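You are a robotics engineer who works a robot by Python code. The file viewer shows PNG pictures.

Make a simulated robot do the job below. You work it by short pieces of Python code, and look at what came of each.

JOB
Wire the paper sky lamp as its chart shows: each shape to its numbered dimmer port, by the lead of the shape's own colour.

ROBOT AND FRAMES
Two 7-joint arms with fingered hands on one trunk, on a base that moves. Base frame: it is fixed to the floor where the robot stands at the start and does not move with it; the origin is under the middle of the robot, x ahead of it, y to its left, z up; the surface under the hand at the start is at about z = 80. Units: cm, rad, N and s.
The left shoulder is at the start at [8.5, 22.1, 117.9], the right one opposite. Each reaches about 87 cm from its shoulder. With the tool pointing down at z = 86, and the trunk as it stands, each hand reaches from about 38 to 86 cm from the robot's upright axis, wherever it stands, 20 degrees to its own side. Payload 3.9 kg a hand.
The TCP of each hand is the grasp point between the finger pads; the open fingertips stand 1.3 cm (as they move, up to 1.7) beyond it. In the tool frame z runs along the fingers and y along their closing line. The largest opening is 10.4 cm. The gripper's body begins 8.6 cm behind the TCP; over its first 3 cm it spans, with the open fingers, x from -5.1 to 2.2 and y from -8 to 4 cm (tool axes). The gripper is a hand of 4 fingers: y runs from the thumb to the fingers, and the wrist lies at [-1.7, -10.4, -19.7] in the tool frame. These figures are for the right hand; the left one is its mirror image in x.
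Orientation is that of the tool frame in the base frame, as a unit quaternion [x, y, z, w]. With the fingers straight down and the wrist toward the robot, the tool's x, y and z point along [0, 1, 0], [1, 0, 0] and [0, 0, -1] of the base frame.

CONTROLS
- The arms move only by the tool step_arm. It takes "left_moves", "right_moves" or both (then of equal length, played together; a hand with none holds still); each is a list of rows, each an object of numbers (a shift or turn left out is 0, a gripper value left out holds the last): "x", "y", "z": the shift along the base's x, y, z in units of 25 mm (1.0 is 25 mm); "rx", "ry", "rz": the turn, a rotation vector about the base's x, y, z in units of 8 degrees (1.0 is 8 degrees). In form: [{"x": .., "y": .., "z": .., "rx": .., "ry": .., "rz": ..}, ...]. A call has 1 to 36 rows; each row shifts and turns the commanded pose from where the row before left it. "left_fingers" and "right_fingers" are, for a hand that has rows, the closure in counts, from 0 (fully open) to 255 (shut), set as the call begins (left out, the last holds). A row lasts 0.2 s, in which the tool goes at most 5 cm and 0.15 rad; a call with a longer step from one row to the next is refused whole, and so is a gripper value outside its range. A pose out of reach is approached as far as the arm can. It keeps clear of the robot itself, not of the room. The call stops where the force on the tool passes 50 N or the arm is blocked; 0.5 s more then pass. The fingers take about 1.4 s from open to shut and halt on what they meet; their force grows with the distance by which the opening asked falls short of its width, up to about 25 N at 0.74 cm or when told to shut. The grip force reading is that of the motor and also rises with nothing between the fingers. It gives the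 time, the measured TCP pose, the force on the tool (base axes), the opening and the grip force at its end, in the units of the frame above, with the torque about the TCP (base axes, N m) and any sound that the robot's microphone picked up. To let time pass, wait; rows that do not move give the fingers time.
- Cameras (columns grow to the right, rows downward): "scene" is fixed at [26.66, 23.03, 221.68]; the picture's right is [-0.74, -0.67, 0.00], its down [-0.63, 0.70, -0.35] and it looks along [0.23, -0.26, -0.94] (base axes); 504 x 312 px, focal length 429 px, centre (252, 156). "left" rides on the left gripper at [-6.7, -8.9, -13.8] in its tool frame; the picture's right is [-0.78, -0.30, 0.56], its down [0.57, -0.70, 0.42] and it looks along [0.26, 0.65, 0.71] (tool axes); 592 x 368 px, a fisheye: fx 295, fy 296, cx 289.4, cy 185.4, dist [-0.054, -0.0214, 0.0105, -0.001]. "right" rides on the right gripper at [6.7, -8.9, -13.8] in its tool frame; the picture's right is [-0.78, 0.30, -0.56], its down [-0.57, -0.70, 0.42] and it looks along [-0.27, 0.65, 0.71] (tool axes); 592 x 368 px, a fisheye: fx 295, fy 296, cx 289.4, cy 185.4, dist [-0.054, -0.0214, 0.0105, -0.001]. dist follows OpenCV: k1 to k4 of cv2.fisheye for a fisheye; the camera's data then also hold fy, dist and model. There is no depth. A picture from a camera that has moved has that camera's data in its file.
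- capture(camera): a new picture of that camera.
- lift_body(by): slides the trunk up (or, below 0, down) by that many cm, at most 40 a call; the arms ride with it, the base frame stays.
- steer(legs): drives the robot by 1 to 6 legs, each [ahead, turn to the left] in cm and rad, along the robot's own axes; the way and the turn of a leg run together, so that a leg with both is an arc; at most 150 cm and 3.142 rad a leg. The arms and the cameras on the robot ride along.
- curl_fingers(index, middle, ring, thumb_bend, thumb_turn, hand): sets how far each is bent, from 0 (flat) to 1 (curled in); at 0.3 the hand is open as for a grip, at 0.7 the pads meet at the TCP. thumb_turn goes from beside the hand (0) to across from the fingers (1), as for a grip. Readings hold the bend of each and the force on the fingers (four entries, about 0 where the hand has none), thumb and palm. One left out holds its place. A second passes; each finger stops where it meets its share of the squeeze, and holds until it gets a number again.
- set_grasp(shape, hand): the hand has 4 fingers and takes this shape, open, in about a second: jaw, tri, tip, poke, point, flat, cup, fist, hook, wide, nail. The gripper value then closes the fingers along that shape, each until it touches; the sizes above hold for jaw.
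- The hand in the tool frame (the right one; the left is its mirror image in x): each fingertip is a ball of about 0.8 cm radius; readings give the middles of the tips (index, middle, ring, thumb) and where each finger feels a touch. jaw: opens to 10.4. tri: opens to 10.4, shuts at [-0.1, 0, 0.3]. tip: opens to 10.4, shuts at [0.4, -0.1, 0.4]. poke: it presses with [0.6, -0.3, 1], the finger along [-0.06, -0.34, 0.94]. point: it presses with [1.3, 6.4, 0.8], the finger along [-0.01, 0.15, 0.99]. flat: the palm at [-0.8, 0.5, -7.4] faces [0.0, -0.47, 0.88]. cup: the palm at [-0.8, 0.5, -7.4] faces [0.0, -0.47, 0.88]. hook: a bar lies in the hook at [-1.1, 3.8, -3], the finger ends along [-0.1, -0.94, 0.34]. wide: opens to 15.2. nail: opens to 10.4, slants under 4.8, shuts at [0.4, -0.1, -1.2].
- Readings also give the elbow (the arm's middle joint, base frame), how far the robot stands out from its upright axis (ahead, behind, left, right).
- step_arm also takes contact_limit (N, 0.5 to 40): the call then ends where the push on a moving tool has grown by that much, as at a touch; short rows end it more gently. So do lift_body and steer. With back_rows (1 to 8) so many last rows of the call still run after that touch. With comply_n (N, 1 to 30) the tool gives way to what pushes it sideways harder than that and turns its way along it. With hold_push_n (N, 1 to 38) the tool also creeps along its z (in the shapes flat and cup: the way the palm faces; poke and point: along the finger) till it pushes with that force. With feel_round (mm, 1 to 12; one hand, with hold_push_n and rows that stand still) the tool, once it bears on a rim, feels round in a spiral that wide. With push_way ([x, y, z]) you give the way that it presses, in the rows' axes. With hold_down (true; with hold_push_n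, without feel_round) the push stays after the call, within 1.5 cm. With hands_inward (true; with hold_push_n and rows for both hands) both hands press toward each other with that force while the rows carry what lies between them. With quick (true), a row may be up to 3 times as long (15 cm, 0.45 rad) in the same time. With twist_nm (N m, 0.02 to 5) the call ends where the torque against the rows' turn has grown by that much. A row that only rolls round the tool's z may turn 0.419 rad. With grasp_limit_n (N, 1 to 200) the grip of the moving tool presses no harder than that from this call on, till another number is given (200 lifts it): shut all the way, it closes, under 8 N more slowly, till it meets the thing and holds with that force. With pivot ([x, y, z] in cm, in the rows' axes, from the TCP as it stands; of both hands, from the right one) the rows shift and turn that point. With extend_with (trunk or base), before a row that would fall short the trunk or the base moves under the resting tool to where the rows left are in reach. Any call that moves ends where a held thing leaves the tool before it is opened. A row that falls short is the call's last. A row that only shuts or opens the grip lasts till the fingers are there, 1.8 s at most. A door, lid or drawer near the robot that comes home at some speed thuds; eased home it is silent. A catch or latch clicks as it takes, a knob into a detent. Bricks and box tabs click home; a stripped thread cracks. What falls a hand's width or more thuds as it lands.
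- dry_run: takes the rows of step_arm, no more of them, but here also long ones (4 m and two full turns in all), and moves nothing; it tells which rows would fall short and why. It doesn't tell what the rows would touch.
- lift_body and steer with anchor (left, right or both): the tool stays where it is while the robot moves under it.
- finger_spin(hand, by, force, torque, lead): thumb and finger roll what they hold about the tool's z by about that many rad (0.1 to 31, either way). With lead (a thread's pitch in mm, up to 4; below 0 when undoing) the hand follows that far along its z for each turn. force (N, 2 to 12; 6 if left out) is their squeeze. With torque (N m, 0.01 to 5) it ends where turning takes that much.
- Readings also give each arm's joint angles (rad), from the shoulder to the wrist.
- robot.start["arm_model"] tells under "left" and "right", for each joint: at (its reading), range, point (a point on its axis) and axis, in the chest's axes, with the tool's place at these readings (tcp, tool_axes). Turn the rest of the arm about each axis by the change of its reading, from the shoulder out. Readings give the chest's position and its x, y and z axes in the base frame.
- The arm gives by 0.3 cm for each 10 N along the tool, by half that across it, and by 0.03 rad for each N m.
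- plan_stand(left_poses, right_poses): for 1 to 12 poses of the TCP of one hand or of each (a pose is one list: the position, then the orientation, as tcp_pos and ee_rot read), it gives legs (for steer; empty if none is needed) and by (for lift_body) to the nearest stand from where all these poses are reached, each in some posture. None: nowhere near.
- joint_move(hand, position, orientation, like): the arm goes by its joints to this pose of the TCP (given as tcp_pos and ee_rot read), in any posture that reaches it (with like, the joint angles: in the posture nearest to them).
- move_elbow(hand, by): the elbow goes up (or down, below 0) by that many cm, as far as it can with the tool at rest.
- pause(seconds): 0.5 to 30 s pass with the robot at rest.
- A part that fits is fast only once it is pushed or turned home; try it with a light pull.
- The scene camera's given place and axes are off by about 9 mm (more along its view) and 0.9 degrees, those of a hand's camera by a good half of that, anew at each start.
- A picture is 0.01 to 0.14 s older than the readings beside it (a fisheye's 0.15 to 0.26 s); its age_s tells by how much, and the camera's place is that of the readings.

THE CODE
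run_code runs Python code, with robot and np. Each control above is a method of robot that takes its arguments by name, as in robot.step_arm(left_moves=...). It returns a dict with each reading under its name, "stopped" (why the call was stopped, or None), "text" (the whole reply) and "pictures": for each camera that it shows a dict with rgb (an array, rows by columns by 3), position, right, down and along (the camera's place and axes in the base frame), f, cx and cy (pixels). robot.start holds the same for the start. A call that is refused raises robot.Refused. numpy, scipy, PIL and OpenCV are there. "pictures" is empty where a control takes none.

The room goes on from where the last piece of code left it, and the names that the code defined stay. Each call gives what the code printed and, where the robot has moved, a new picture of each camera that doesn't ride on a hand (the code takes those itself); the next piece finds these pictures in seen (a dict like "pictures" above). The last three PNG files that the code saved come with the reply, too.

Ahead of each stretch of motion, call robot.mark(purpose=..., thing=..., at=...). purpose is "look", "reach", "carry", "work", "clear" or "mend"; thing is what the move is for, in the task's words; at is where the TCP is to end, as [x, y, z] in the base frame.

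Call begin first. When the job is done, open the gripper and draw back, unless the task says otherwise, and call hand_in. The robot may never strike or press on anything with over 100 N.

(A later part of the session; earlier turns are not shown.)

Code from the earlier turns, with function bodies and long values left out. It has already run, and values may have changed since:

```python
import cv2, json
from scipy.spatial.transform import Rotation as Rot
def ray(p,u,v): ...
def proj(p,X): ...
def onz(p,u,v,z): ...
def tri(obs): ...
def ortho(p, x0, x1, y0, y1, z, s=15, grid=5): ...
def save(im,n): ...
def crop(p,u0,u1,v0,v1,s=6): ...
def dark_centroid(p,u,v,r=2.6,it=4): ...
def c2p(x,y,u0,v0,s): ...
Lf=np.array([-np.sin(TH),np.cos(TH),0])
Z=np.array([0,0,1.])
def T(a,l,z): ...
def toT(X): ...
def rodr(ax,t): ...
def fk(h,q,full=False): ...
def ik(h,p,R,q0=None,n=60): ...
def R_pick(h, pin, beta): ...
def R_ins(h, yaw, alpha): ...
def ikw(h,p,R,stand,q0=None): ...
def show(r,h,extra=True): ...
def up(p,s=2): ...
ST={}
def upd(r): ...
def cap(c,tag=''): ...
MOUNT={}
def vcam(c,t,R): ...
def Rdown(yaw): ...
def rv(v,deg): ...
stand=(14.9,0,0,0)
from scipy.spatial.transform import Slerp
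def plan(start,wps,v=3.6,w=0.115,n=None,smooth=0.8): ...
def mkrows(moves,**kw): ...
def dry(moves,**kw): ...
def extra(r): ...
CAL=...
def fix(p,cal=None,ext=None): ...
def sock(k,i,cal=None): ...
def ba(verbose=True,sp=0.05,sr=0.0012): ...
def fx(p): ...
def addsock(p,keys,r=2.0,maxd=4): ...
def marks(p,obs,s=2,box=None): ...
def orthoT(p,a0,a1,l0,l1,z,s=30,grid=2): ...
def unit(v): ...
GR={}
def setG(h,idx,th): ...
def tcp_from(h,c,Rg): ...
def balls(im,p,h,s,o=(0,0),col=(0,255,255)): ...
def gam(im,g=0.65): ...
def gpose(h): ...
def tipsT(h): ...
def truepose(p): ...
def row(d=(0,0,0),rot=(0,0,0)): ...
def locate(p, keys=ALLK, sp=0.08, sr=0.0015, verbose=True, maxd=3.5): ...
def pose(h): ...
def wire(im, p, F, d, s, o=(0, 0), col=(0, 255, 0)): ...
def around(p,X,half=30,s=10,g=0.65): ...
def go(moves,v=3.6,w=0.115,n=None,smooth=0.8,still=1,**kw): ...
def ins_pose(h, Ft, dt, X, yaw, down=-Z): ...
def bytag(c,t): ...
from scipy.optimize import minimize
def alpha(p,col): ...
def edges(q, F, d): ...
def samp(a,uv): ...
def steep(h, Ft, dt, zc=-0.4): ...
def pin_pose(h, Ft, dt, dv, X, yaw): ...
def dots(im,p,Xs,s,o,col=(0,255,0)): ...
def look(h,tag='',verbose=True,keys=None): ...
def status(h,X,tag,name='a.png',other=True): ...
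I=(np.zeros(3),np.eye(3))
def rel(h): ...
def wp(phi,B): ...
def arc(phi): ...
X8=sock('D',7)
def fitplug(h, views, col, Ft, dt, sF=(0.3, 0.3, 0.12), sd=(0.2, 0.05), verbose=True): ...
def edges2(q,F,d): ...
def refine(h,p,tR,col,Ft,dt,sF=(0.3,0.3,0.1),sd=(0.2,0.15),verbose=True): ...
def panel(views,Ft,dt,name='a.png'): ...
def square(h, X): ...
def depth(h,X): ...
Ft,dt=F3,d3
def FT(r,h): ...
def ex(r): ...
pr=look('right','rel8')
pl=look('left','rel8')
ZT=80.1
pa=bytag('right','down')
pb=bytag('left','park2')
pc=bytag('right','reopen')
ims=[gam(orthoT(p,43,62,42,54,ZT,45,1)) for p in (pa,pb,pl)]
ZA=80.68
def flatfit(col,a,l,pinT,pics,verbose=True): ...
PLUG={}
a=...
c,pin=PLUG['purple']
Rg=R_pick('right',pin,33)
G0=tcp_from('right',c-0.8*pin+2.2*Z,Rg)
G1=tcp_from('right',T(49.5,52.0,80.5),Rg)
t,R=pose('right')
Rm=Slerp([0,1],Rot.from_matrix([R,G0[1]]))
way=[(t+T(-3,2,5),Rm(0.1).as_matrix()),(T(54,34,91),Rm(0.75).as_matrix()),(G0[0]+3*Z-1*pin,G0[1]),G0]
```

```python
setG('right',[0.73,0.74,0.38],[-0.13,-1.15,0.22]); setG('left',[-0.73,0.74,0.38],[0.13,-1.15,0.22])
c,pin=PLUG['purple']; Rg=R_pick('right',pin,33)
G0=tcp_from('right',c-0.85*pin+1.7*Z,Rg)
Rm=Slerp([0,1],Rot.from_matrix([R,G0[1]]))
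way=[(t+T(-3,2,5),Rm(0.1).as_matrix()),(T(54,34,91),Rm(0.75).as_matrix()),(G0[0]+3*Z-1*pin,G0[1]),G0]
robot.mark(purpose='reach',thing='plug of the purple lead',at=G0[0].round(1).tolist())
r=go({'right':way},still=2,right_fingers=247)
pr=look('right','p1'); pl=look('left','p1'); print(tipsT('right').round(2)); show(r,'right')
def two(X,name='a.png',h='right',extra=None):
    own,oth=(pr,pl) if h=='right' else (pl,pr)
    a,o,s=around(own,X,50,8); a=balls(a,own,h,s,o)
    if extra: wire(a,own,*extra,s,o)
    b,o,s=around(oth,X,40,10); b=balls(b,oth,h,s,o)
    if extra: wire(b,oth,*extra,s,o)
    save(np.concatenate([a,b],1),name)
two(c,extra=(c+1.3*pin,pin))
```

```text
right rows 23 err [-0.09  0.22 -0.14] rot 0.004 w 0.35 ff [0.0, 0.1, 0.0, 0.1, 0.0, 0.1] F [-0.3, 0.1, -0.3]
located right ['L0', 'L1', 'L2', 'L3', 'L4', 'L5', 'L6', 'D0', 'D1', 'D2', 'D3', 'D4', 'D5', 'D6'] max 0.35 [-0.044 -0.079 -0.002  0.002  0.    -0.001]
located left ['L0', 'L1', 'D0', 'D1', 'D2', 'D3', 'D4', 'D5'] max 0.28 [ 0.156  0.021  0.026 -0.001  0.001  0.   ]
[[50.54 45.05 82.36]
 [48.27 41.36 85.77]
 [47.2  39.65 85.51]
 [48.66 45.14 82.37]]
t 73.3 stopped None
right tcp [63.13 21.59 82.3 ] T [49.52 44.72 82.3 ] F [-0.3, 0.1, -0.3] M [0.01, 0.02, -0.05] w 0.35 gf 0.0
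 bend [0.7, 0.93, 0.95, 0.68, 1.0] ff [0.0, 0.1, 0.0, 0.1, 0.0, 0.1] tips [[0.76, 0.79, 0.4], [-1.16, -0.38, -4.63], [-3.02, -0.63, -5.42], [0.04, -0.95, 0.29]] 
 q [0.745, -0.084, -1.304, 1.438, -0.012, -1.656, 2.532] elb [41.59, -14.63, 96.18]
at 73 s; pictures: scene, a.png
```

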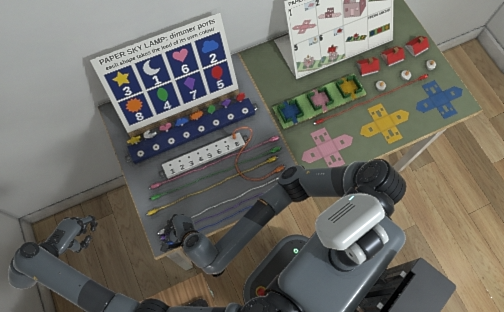

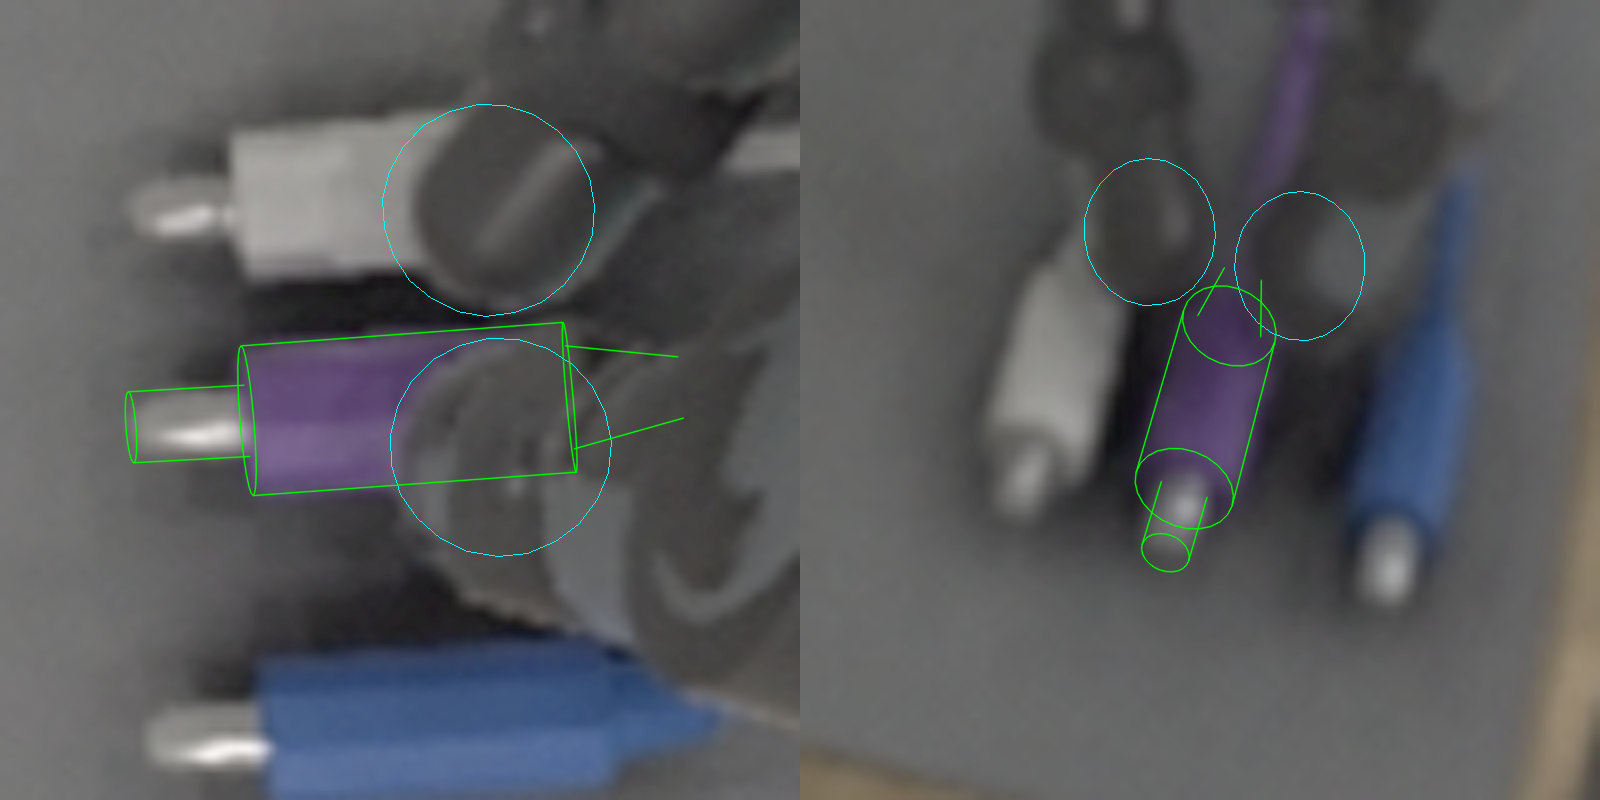

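```python
r=upd(robot.step_arm(right_moves=[row(T(-0.02,-0.2,-0.6)),row(),row(),row()],hold_push_n=2.5,push_way=[0,0,-1]))
print(tipsT('right').round(2)[[0,3]],FT(r,'right'),r['right_finger forces'],ex(r))
robot.mark(purpose='work',thing='plug of the purple lead, slid to the table edge',at=(pose('right')[0]+6.3*Lf).round(1).tolist())
r=upd(robot.step_arm(right_moves=[row(T(0,x,0)) for x in (0.5,1.1,1.3,1.3,1.1,0.7,0.3)]+[row()],hold_push_n=2.5,push_way=[0,0,-1]))
print(FT(r,'right'),r['right_finger forces'],ex(r))
pr=look('right','p2'); pl=look('left','p2'); print(tipsT('right').round(2))
two(c+6.3*Lf,extra=(c+1.3*pin+6.3*Lf,pin))
```

```text
[[50.62 44.91 81.37]
 [48.67 45.02 81.38]] ('F', [-0.4, -1.1, 1.2], 'mean', [-0.2, 0.1, 0.9]) [0.4, 0.0, 0.1, 0.0, 1.1, 0.0] []
('F', [0.1, -0.6, 3.1], 'mean', None) [1.3, 0.0, 0.0, 0.0, 2.0, 0.1] []
located right ['L1', 'L2', 'L3', 'L4', 'D0', 'D1', 'D2', 'D3', 'D4', 'D5', 'D6'] max 0.27 [ 0.101 -0.018 -0.051  0.001 -0.    -0.   ]
located left ['L0', 'L1', 'D0', 'D1', 'D2', 'D3', 'D4', 'D5', 'D6'] max 0.14 [ 0.147 -0.002  0.01  -0.001  0.001  0.001]
[[50.68 50.9  81.29]
 [48.33 47.34 84.72]
 [47.26 45.63 84.46]
 [48.64 51.13 81.33]]
at 77 s; pictures: scene, a.png
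```

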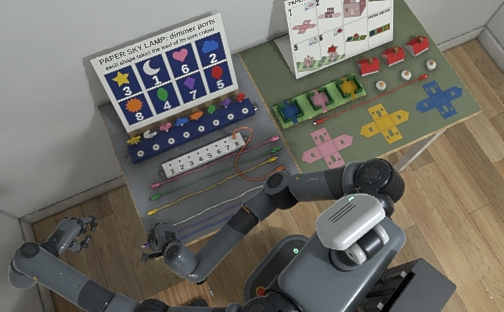

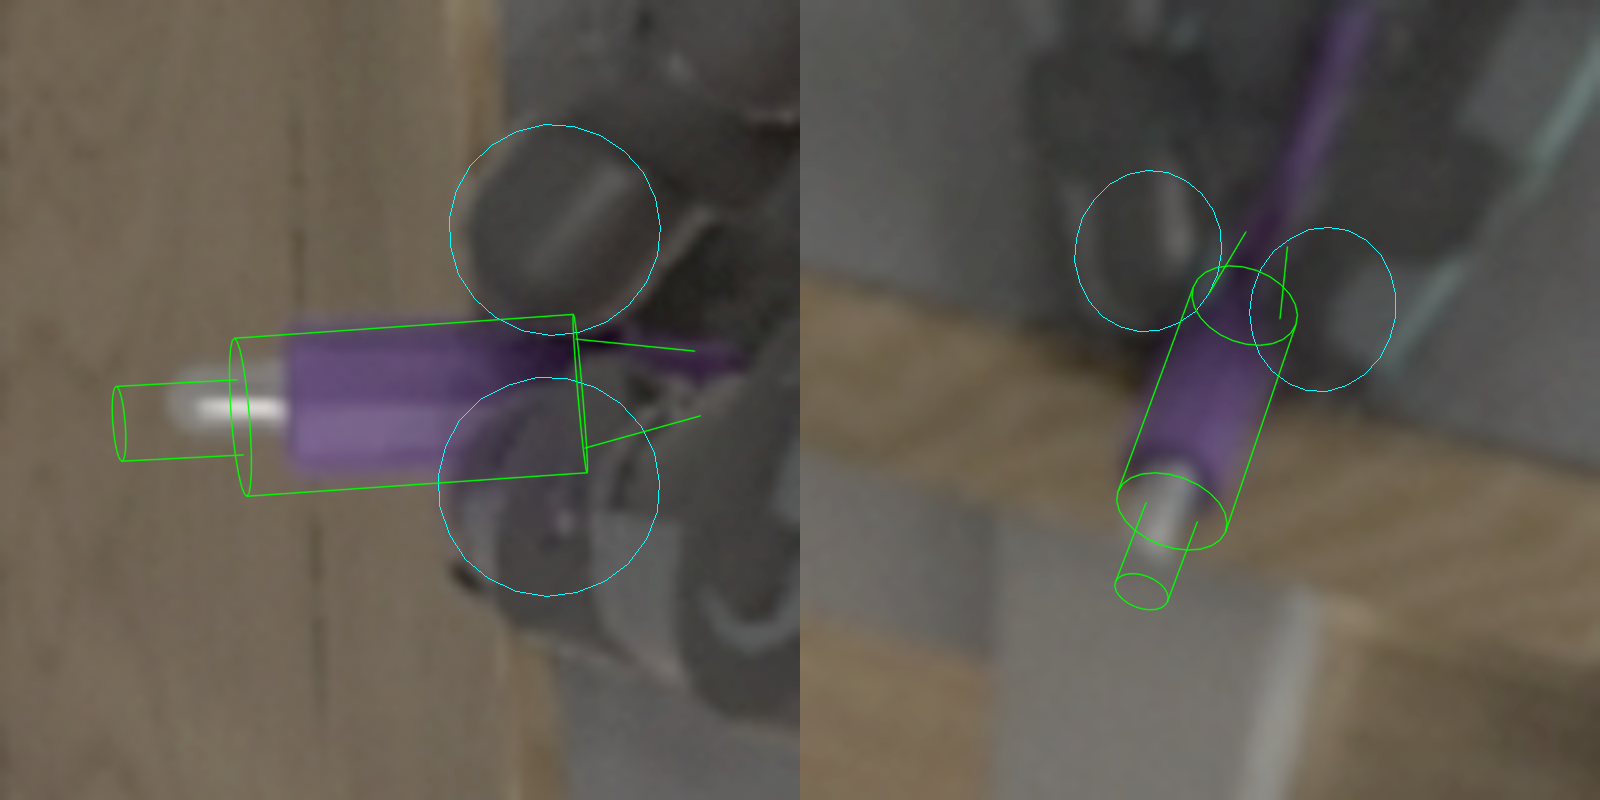

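```python
r=upd(robot.step_arm(right_moves=[row(T(0,0.3,0)),row(T(0,0.2,0))]))
robot.mark(purpose='reach',thing='plug of the purple lead',at=(pose('right')[0]+0.8*Lf-0.9*Z).round(1).tolist())
r=upd(robot.step_arm(right_moves=[row(T(0,0,0.15)),row(T(0,0.3,0.05)),row(T(0,0.4,0)),row(),row()],right_fingers=216))
print(FT(r,'right'),r['right_finger forces'],ex(r))
pr=look('right','p3'); pl=look('left','p3'); print(tipsT('right').round(2))
V=[(pr,I),(pl,I)]
Fw,dw=fitplug('right',V,'purple',T(49.62,53.5,80.55),unit(T(0,1,-0.1)),sF=(.4,.3,.3),sd=(.15,.2)); print(toT(Fw).round(2),toT(dw).round(3))
two(Fw-1.3*dw,extra=(Fw,dw))
```

```text
('F', [0.6, 0.5, -0.1], 'mean', [0.1, 0.2, -0.3]) [0.1, 0.0, 0.1, 0.0, 0.0, 0.1] []
located right ['L0', 'L1', 'L2', 'L3', 'L4', 'D0', 'D1', 'D2', 'D3', 'D4', 'D5', 'D6'] max 0.29 [ 0.095 -0.003 -0.03   0.     0.     0.001]
located left ['L0', 'L1', 'D0', 'D1', 'D2', 'D3', 'D4'] max 0.14 [ 0.154  0.004  0.032 -0.001  0.001  0.   ]
[[51.22 52.13 81.24]
 [48.33 48.66 84.8 ]
 [47.25 46.94 84.54]
 [47.98 52.74 81.56]]
fit [ 0.004 -0.018 -0.001 -0.031 -0.057] Ft [66.72 29.62 80.64] dt [ 0.403  0.914 -0.036] cost -22.9
[49.65 53.51 80.64] [ 0.01   0.999 -0.036]
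at 79 s; pictures: scene, a.png
```

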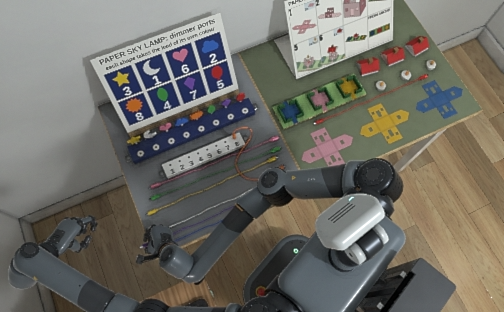

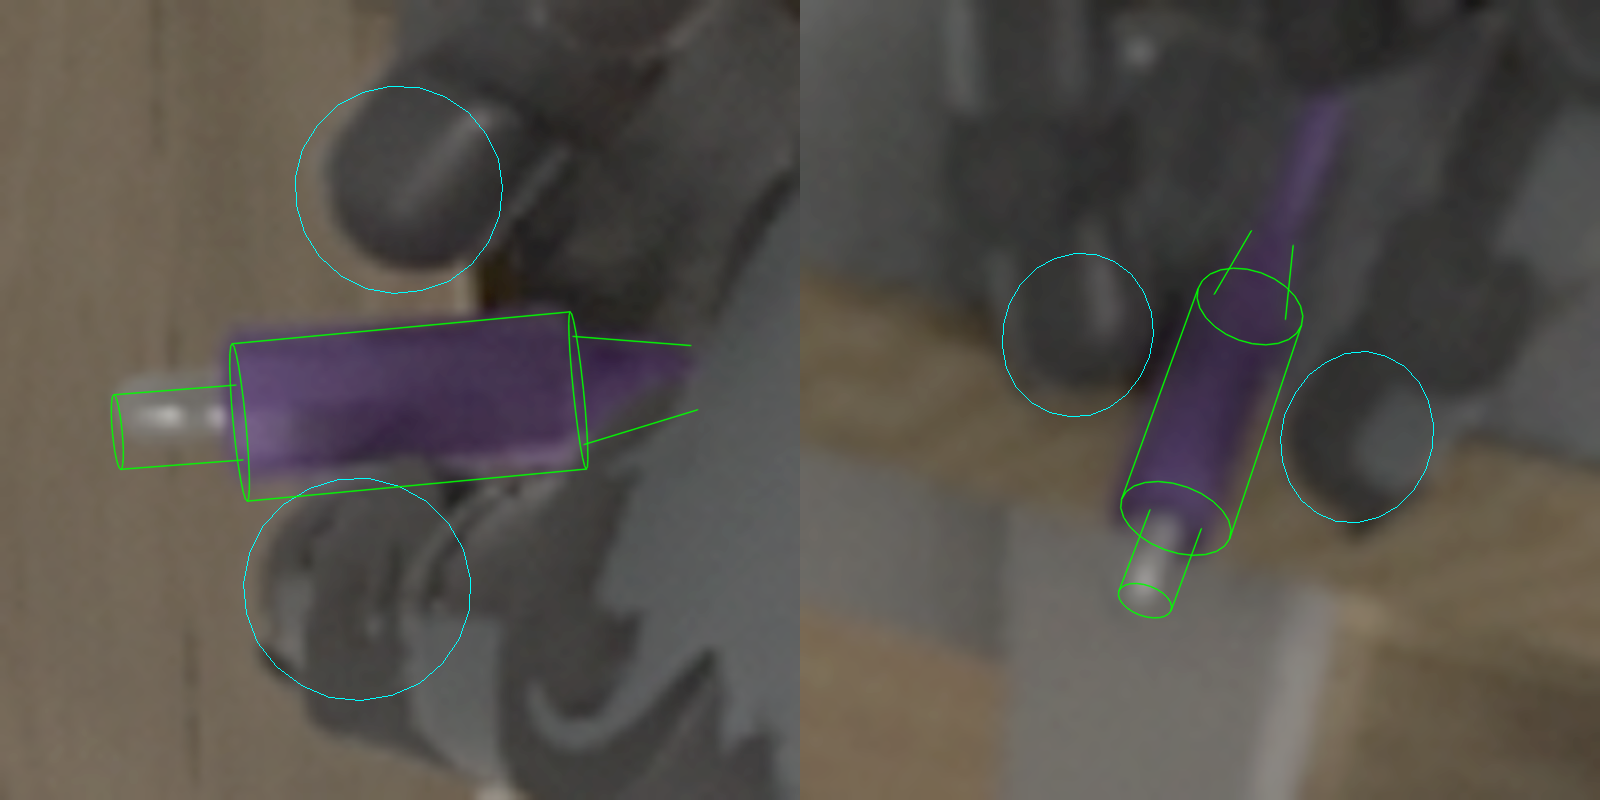

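```python
def gto(h,c,Rg=None):
    # move the pinch centre to c
    t,R=pose(h); return (c-R@GR[h][0],R) if Rg is None else tcp_from(h,c,Rg)
r=go({'right':[gto('right',T(49.7,52.25,80.6))]},v=0.4,still=1,contact_limit=3)
print(tipsT('right').round(2),r.get('right_touch'))
def grip(h,lim=200,n=2):
    r=upd(robot.step_arm(**{h+'_moves':[row()]*n,h+'_fingers':255},grasp_limit_n=lim))
    print('grip w',r[h+'_gripper_width'],'ff',r[h+'_finger forces'],FT(r,h),'tips',r[h+'_fingertips'][0],r[h+'_fingertips'][3],'touch',r.get(h+'_touch'),ex(r)); return r
if abs(tipsT('right')[[0,3],2].mean()-80.6)<0.22:
    grip('right',20)
pr=look('right','p4'); pl=look('left','p4'); print(tipsT('right').round(2))
two(Fw-1.3*dw,extra=(Fw,dw))
```

```text
right rows 5 err [0.08 0.03 0.11] rot 0.004 w 1.58 ff [1.8, 0.0, 0.0, 0.0, 0.0, 0.0] F [-0.4, 0.9, 1.2]
   >> ["stopped in row 5 (right hand): the force on the tool changed by as much as was asked; the commanded pose now lies on the row's line, as far along as the tool got"]
[[51.51 52.07 80.55]
 [48.61 48.6  84.11]
 [47.54 46.88 83.84]
 [48.27 52.67 80.85]] [[0.18, 1.71, 0.88], None, None, None]
grip w 0.23 ff [18.8, 0.0, 0.0, 0.1, 22.2, 0.0] ('F', [0.3, 2.8, 4.2], 'mean', [-0.1, 1.0, 1.6]) tips [0.63, 0.54, 0.41] [-0.44, -1.16, 0.19] touch [[0.4, 0.3, 0.43], None, None, [-0.48, -0.53, 0.37]] []
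located right ['L1', 'L2', 'L3', 'L4', 'D0', 'D1', 'D2', 'D3', 'D4', 'D5', 'D6'] max 0.39 [ 0.086  0.096  0.099 -0.001 -0.001 -0.   ]
located left ['L0', 'L1', 'D0', 'D1', 'D2', 'D3'] max 0.18 [ 0.153  0.007  0.039 -0.001  0.001  0.   ]
[[50.57 52.39 80.86]
 [48.62 48.29 84.88]
 [47.42 46.65 84.66]
 [48.56 52.14 80.78]]
at 83 s; pictures: scene, a.png
```

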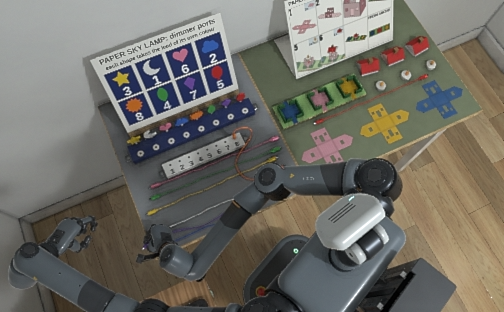

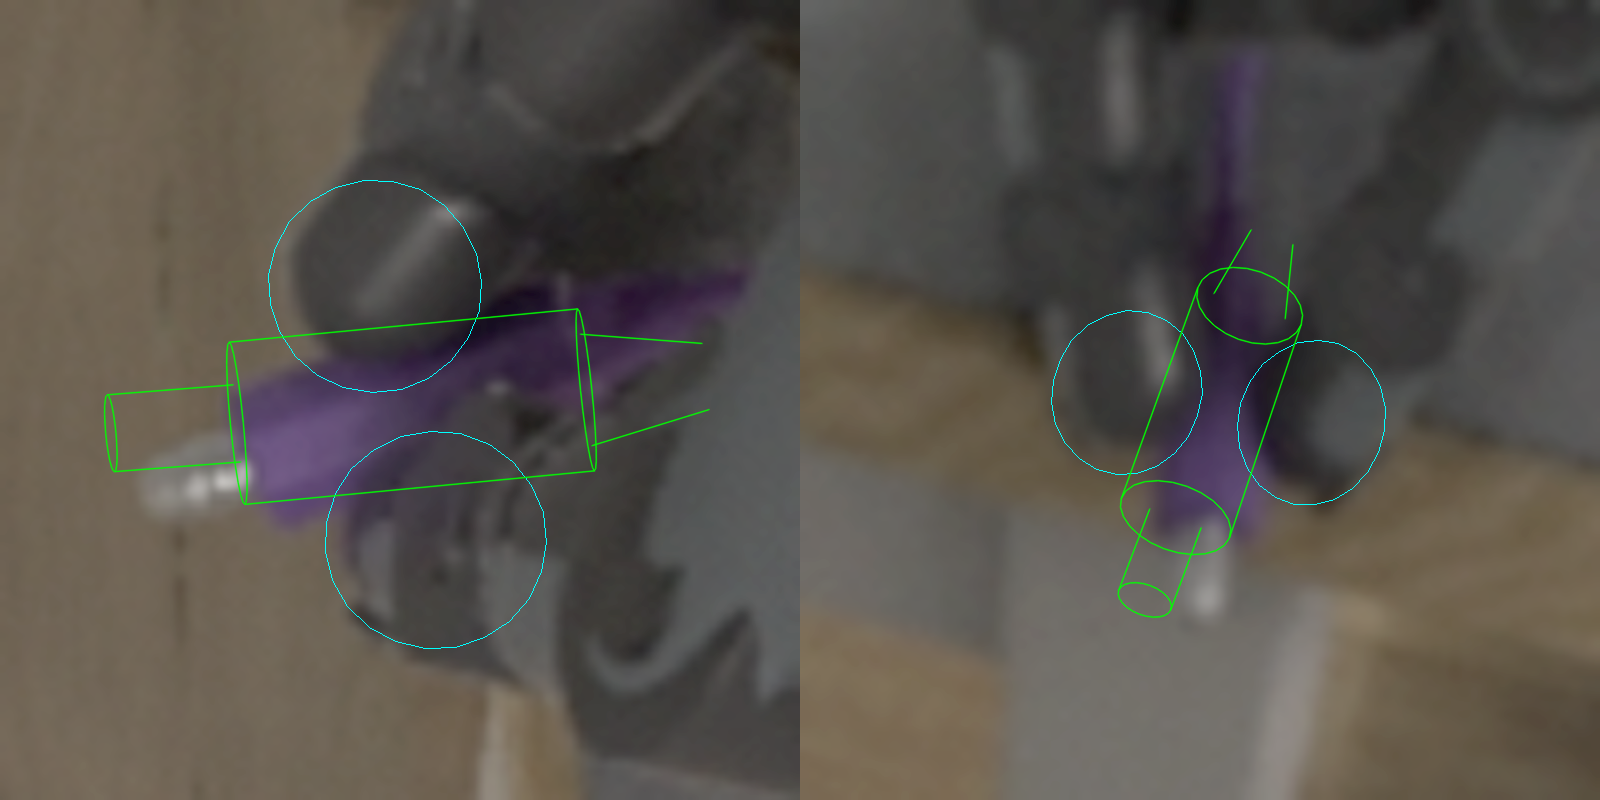

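```python
robot.mark(purpose='carry',thing='plug of the purple lead',at=(sock('D',6)+2.3*Z).round(1).tolist())
t,R=pose('right')
r=go({'right':[(t+T(0,0,1.0),R),(t+T(1.5,-3,4),R)]},v=1.5,still=2)
show(r,'right'); print(r.get('right_touch'))
pr=look('right','p5'); pl=look('left','p5')
def inhand(h,col,d0=None,s0=1.3,two_=True,name='a.png',sd=(.25,.15)):
    global Ft,dt
    own,oth=(pr,pl) if h=='right' else (pl,pr)
    t,R=pose(h); tips=np.array(ST[h+'_fingertips']); cm=(tips[0]+tips[3])/2; e=unit(tips[0]-tips[3])
    if d0 is not None:
        d=unit(R.T@d0); d=unit(d-e*(e@d)); Ft,dt=cm+s0*d,d
    V=[(own,(t,R))]+([(oth,(t,R))] if two_ else [])
    Ft,dt=fitplug(h,V,col,Ft,dt,sF=(.35,.25,.15 if two_ else .06),sd=(sd[0],sd[1] if two_ else 0.04))
    print('coarse dir',toT(R@dt).round(3)); rel(h)
    F3,d3=refine(h,own,(t,R),col,Ft,dt,sF=(.3,.3,.06),sd=(.2,.07 if two_ else .12))
    Ft,dt=F3,d3; print('fine dir',toT(R@dt).round(3),'cam over plug %.2f'%(-(MOUNT[h][0]-Ft+1.3*dt)@dt)); rel(h)
    panel([(own,(t,R)),(oth,(t,R))],Ft,dt,name)
inhand('right','purple',T(-0.25,1,0))
```

```text
right rows 8 err [ 0.14 -0.06 -0.15] rot 0.004 w 0.02 ff [10.7, 0.0, 0.0, 0.0, 9.3, 0.0] F [0.0, 0.0, -0.1]
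t 84.6 stopped None
right tcp [66.51 24.64 84.82] T [51.42 48.85 84.82] F [0.0, 0.0, -0.1] M [-0.01, 0.01, 0.01] w 0.02 gf 8.7
 bend [0.7, 1.0, 1.0, 0.69, 1.0] ff [10.7, 0.0, 0.0, 0.0, 9.3, 0.0] tips [[0.63, 0.54, 0.41], [-1.12, -0.27, -5.75], [-3.07, -0.36, -6.47], [-0.59, -1.08, 0.24]] 
 q [1.304, -0.035, -1.58, 1.368, 0.597, -1.504, 2.869] elb [49.43, -12.15, 108.19]
[[0.32, 0.33, 0.57], None, None, [-0.41, -0.58, 0.53]]
located right ['L0', 'L1', 'L2', 'L3', 'L4', 'L5', 'L6', 'D0', 'D1', 'D2', 'D3', 'D4', 'D5', 'D6'] max 0.29 [ 0.073 -0.061  0.044  0.    -0.001  0.001]
located left ['L0', 'L1', 'D0', 'D1', 'D2'] max 0.15 [ 0.129  0.001  0.028 -0.     0.001  0.001]
fit [ 0.007  0.227  0.065 -0.056  0.097] Ft [ 0.71 -1.01  1.17] dt [ 0.663 -0.466  0.586] cost -15.5
coarse dir [-0.095  0.993 -0.066]
pinch behind front 1.29, axis offset along closing -0.21, outward 0.11, angle to closing 4.3, alpha 54.4
refine [-0.073 -0.092 -0.002  0.203  0.018  0.331] n [7, 10, 0] med 0.57
fine dir [-0.275  0.95  -0.145] cam over plug 0.02
pinch behind front 1.25, axis offset along closing -0.13, outward 0.10, angle to closing -6.7, alpha 51.2
at 85 s; pictures: scene, a.png
```

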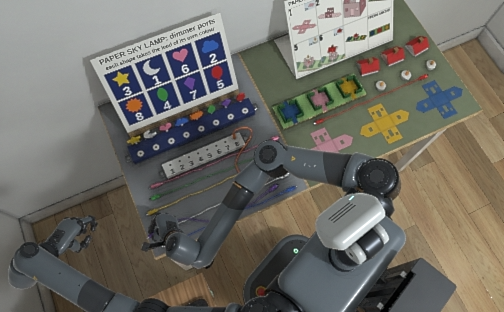

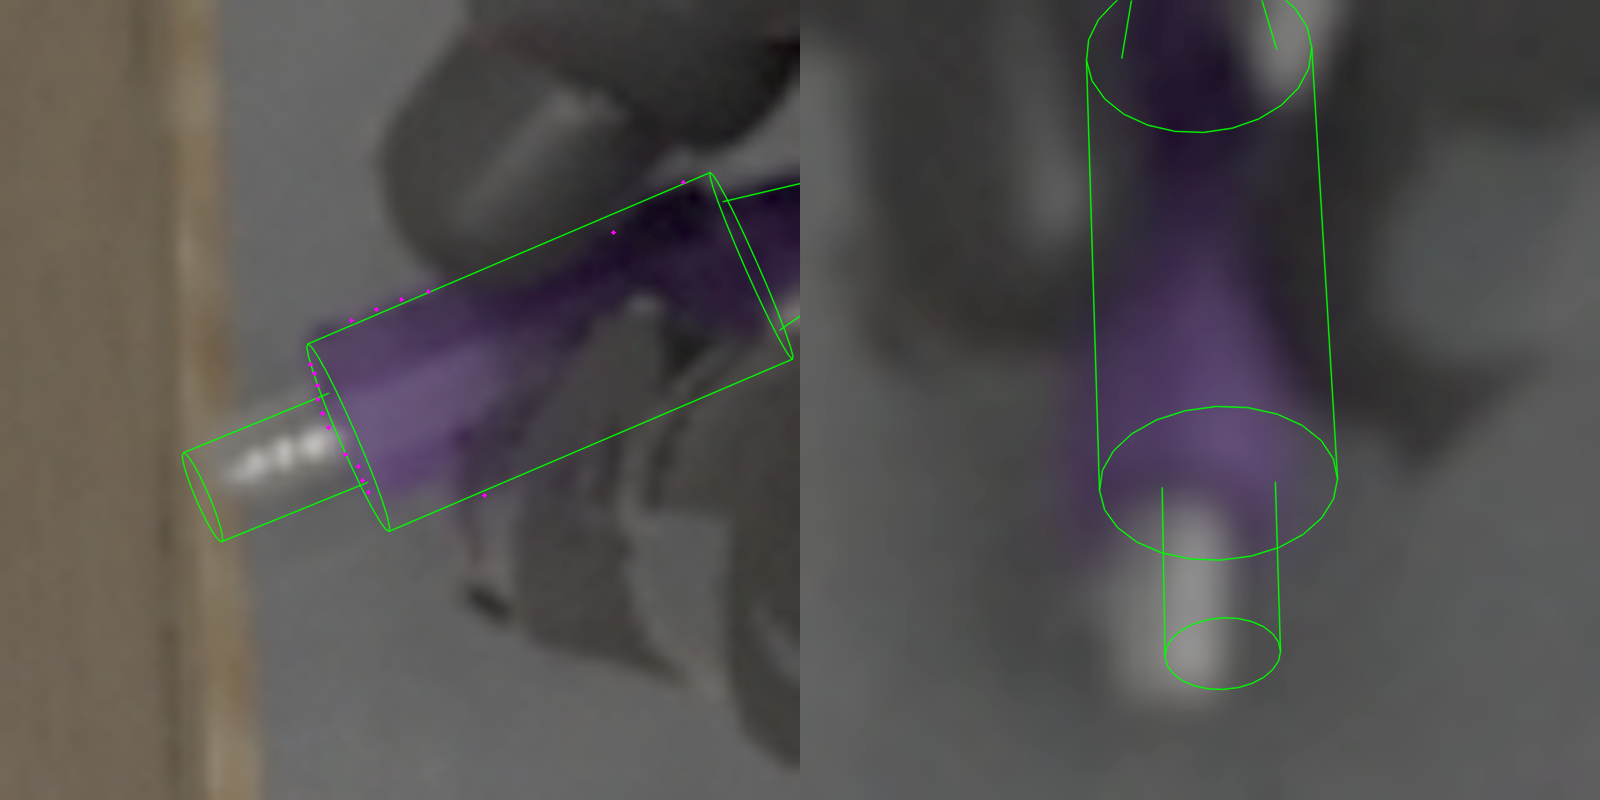

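```python
t,R=pose('right')
# lay-down pose: plug level, pointing 8 deg toward me, front face at l=54.5
dW=unit(T(-0.12,1,-0.03)); Rn=Rot.align_vectors([dW],[R@dt])[0].as_matrix()@R
tips=np.array(ST['right_fingertips']); e=unit(tips[0]-tips[3]); print('closing',toT(Rn@e).round(2))
Lay=(T(49.9,54.5,80.5)-Rn@Ft+0.3*Z,Rn)
print(ikw('right',*Lay,stand,np.array(ST['right_joint angles']))[:3])
Rq=R_pick('right',dW*[1,1,0]/np.linalg.norm(dW[:2]),35)
print(ikw('right',T(50,53,80.4)-Rq@[0.7,-0.2,0.3],Rq,stand)[:3])
dry({'right':[(Lay[0]+1.5*Z,Rn),Lay]},v=1.5)
dry({'right':[(T(50,53,80.4)-Rq@[0.7,-0.2,0.3],Rq)]},v=1.5)
```

```text
closing [0.99 0.01 0.11]
(array([ 1.03254665, -0.34022838, -1.41553709,  0.90983146,  0.23514337,
       -1.43684418,  2.8632454 ]), np.float64(5.5694063425304936e-14), np.float64(0.06120162464878387))
(array([ 0.83366272, -0.0897771 , -1.35998559,  1.19843398, -0.05920032,
       -1.1063453 ,  2.21207406]), np.float64(3.562720534178218e-14), np.float64(0.31165289903703486))
right hand would fall short: row 5, 6 (row 5: the arm would meet the robot's body; short by 0.8 cm and 0.017 rad; the last pose is in reach with the trunk moved by -5.0 cm; with extend_with the robot looks for a place from which the rows are in reach)
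right fingertips at the last pose, as now bent (base frame): [[68.1, 28.8, 81.0], [63.9, 25.8, 84.9], [62.2, 24.9, 84.3], [66.2, 29.7, 80.7]]
every row is in reach
right fingertips at the last pose, as now bent (base frame): [[67.6, 28.9, 80.2], [65.3, 24.3, 84.3], [64.7, 22.5, 83.7], [65.7, 28.3, 79.6]]
at 85 s; pictures: scene
```

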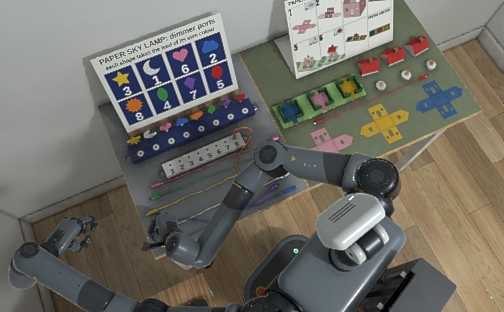

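```python
t,R=pose('right'); Rn=rv(Z,2)@R
Lay=(T(49.6,54.25,80.45)-Rn@Ft,Rn); print(toT(Lay[0]+Rn@(tips[0]+tips[3])/2))
robot.mark(purpose='mend',thing='plug of the purple lead',at=Lay[0].round(1).tolist())
dry({'right':[(Lay[0]+1.5*Z,Rn),Lay]},v=1.5)
r=go({'right':[(Lay[0]+1.5*Z,Rn),Lay]},v=1.3,still=1,contact_limit=2)
print(tipsT('right').round(2)); show(r,'right')
r=upd(robot.curl_fingers(index=0.62,thumb_bend=0.61,thumb_turn=0.88,hand='right')); show(r,'right'); print(ex(r))
r=upd(robot.pause(seconds=0.5))
pr=look('right','p6'); pl=look('left','p6'); print(tipsT('right').round(2))
V=[(pr,I),(pl,I)]; t,R=pose('right')
Fw,dw=fitplug('right',V,'purple',t+R@Ft,R@dt,sF=(.4,.3,.3),sd=(.15,.2)); print(toT(Fw).round(2),toT(dw).round(3))
two(Fw-1.3*dw,extra=(Fw,dw))
```

```text
[50.09457991 53.12715196 80.73716193]
every row is in reach
right fingertips at the last pose, as now bent (base frame): [[68.0, 28.9, 80.8], [64.6, 25.6, 85.2], [63.1, 24.4, 84.7], [66.0, 29.3, 80.5]]
right rows 8 err [-0.02  0.14 -0.07] rot 0.007 w 0.02 ff [9.4, 0.0, 0.1, 0.0, 8.4, 0.0] F [-0.4, 0.3, -0.4]
[[51.06 53.54 80.83]
 [49.22 49.1  85.15]
 [48.32 47.26 84.74]
 [49.11 52.97 80.6 ]]
t 87.6 stopped None
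right tcp [67.1  28.87 80.88] T [50.3  52.97 80.88] F [-0.4, 0.3, -0.4] M [0.01, -0.03, 0.0] w 0.02 gf 9.1
 bend [0.7, 1.0, 1.0, 0.69, 1.0] ff [9.4, 0.0, 0.1, 0.0, 8.4, 0.0] tips [[0.7, 0.5, 0.4], [-1.12, -0.27, -5.75], [-3.07, -0.36, -6.47], [-0.61, -1.04, 0.15]] 
 q [1.337, -0.23, -1.688, 1.054, 0.663, -1.33, 2.857] elb [46.52, -7.14, 107.98]
t 88.9 stopped None
right tcp [67.11 28.87 80.89] T [50.31 52.98 80.89] F [0.0, 0.8, 0.4] M [-0.01, -0.02, -0.01] w 2.71 gf 0.2
 bend [0.61, 1.0, 1.0, 0.61, 0.89] ff [0.0, 0.0, 0.0, 0.1, 0.1, 0.1] tips [[0.8, 1.82, 0.48], [-1.12, -0.27, -5.75], [-3.07, -0.36, -6.47], [1.57, -2.22, 0.36]] 
 q [1.337, -0.23, -1.688, 1.054, 0.663, -1.33, 2.857] elb [46.52, -7.14, 107.98]
[]
located right ['L0', 'L1', 'L2', 'L3', 'L4', 'D0', 'D1', 'D2', 'D3', 'D4', 'D5', 'D6'] max 0.24 [-0.012  0.009 -0.071 -0.    -0.     0.   ]
located left ['L0', 'L1', 'D0', 'D1', 'D2'] max 0.22 [ 0.137  0.004  0.031 -0.     0.001  0.   ]
[[52.23 53.06 80.75]
 [49.2  49.   85.23]
 [48.3  47.17 84.82]
 [48.85 55.05 81.96]]
fit [-0.435  0.106 -0.115  0.027 -0.011] Ft [66.73 29.99 80.62] dt [ 0.06   0.988 -0.14 ] cost -4.8
[49.52 53.86 80.62] [-0.334  0.932 -0.14 ]
at 91 s; pictures: scene, a.png
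```

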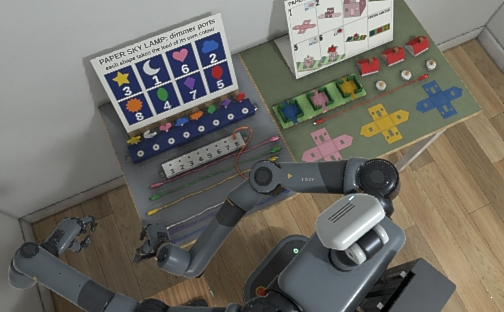

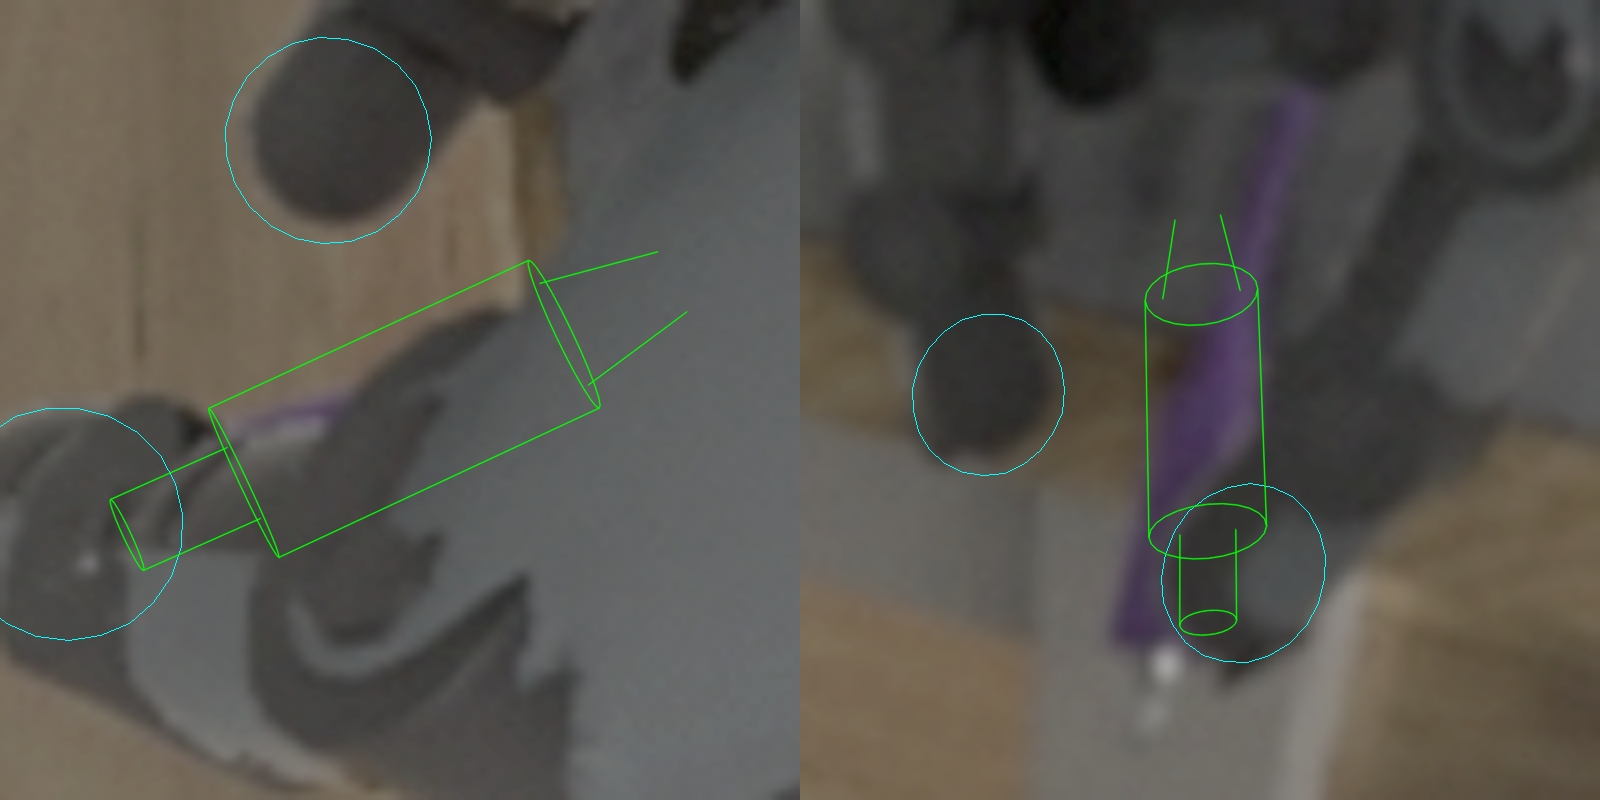

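```python
setG('right',[0.73,0.85,0.40],[0.5,-1.2,0.3]); setG('left',[-0.73,0.85,0.40],[-0.5,-1.2,0.3])
Rg=R_pick('right',Lf,30)
G0=tcp_from('right',T(49.7,53.0,82.0),Rg)
t,R=pose('right')
r=go({'right':[(t+0.9*Z,R),G0]},v=1.0,w=0.12,still=0)
r=upd(robot.curl_fingers(thumb_turn=0.955,hand='right')); show(r,'right'); print(ex(r))
pr=look('right','p7'); pl=look('left','p7'); print(tipsT('right').round(2))
V=[(pr,I),(pl,I)]; t,R=pose('right')
Fw,dw=fitplug('right',V,'purple',T(49.7,54.3,79.7),unit(T(0,1,-0.35)),sF=(.5,.4,.5),sd=(.15,.25)); print(toT(Fw).round(2),toT(dw).round(3))
two(Fw-1.3*dw,extra=(Fw,dw))
```

```text
right rows 6 err [ 0.07  0.16 -0.17] rot 0.010 w 2.61 ff [0.0, 0.0, 0.0, 0.0, 0.0, 0.0] F [0.7, -1.0, 0.2]
t 93.9 stopped None
right tcp [66.52 28.52 81.82] T [49.9  52.42 81.82] F [-0.2, -0.1, 0.4] M [-0.02, -0.02, -0.01] w 2.46 gf 0.1
 bend [0.62, 1.0, 1.0, 0.6, 0.97] ff [0.0, 0.0, 0.0, 0.0, 0.1, 0.1] tips [[0.77, 1.78, 0.41], [-1.12, -0.27, -5.75], [-3.07, -0.36, -6.47], [0.52, -2.1, 0.36]] 
 q [1.396, -0.14, -1.765, 1.21, 0.599, -1.281, 2.71] elb [48.7, -9.03, 109.6]
[]
located right ['L0', 'L1', 'L2', 'D0', 'D1', 'D2', 'D3', 'D4', 'D5', 'D6'] max 0.21 [-0.029 -0.014  0.048 -0.001  0.    -0.   ]
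located left ['L0', 'L1', 'D0', 'D1', 'D2', 'D3'] max 0.20 [ 0.101  0.012  0.02  -0.     0.002  0.   ]
[[51.73 52.94 81.89]
 [49.22 48.52 86.35]
 [48.88 46.5  86.01]
 [47.85 53.17 81.88]]
fit [0.167 0.241 0.261 0.125 0.226] Ft [66.97 30.36 79.01] dt [ 0.321  0.767 -0.556] cost -25.1
[49.59 54.29 79.01] [-0.007  0.831 -0.556]
at 94 s; pictures: scene, a.png
```

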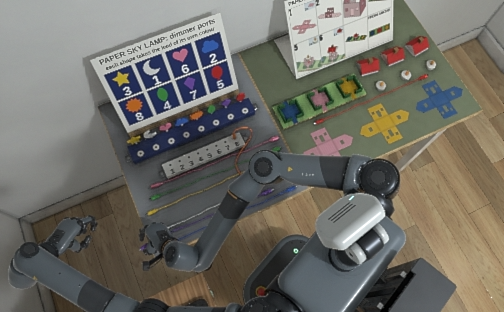

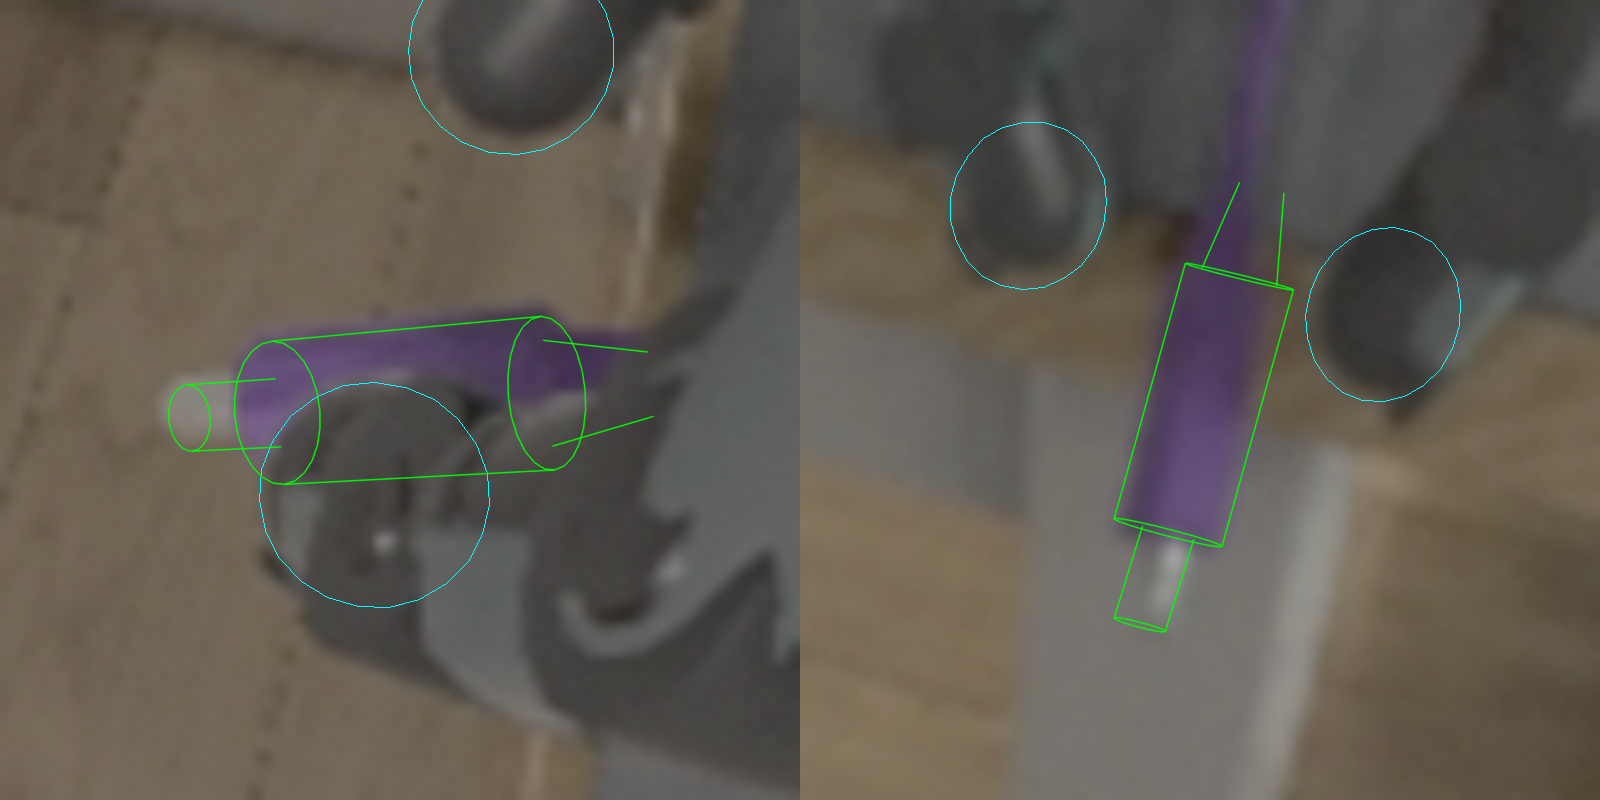

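```python
Rg=R_pick('right',Lf,7)
G0=tcp_from('right',T(49.72,52.96,79.72),Rg)
dry({'right':[(G0[0]+1.2*Z,G0[1]),G0]},v=0.8)
r=go({'right':[(G0[0]+1.2*Z,G0[1]),G0]},v=0.8,still=2,contact_limit=3)
pr=look('right','p8'); pl=look('left','p8'); print(tipsT('right').round(2))
two(Fw-1.3*dw,extra=(Fw,dw))
```

```text
right hand would fall short: row 3, 4, 5, 6 (row 3: the arm would meet the robot's body; short by 0.1 cm and 0.052 rad; no clear posture reaches the last pose from here; it does with the tool turned by [0.506, 0.14, 0.052] rad about the base axes; with extend_with the robot looks for a place from which the rows are in reach)
right fingertips at the last pose, as now bent (base frame): [[68.3, 28.2, 79.8], [65.0, 27.1, 85.6], [63.9, 25.4, 85.9], [64.9, 30.0, 79.7]]
right rows 9 err [ 0.15 -0.01  1.53] rot 0.220 w 2.46 ff [0.1, 0.0, 0.0, 0.1, 0.0, 0.0] F [0.2, 0.4, 0.6]
   >> ["right hand out of reach, approached as far as the arm can: row 3 (row 3: the arm would meet the robot's body; short by 0.1 cm and 0.052 rad)"]
located right ['L0', 'L1', 'L2', 'D0', 'D1', 'D2', 'D3', 'D4', 'D5', 'D6'] max 0.19 [ 0.02   0.088 -0.015 -0.    -0.001  0.   ]
located left ['L0', 'L1', 'D0', 'D1', 'D2'] max 0.23 [ 0.115  0.035 -0.01  -0.     0.002  0.001]
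[[51.68 52.94 81.44]
 [49.16 49.35 86.59]
 [48.82 47.3  86.61]
 [47.79 53.15 81.39]]
at 95 s; pictures: scene, a.png
```

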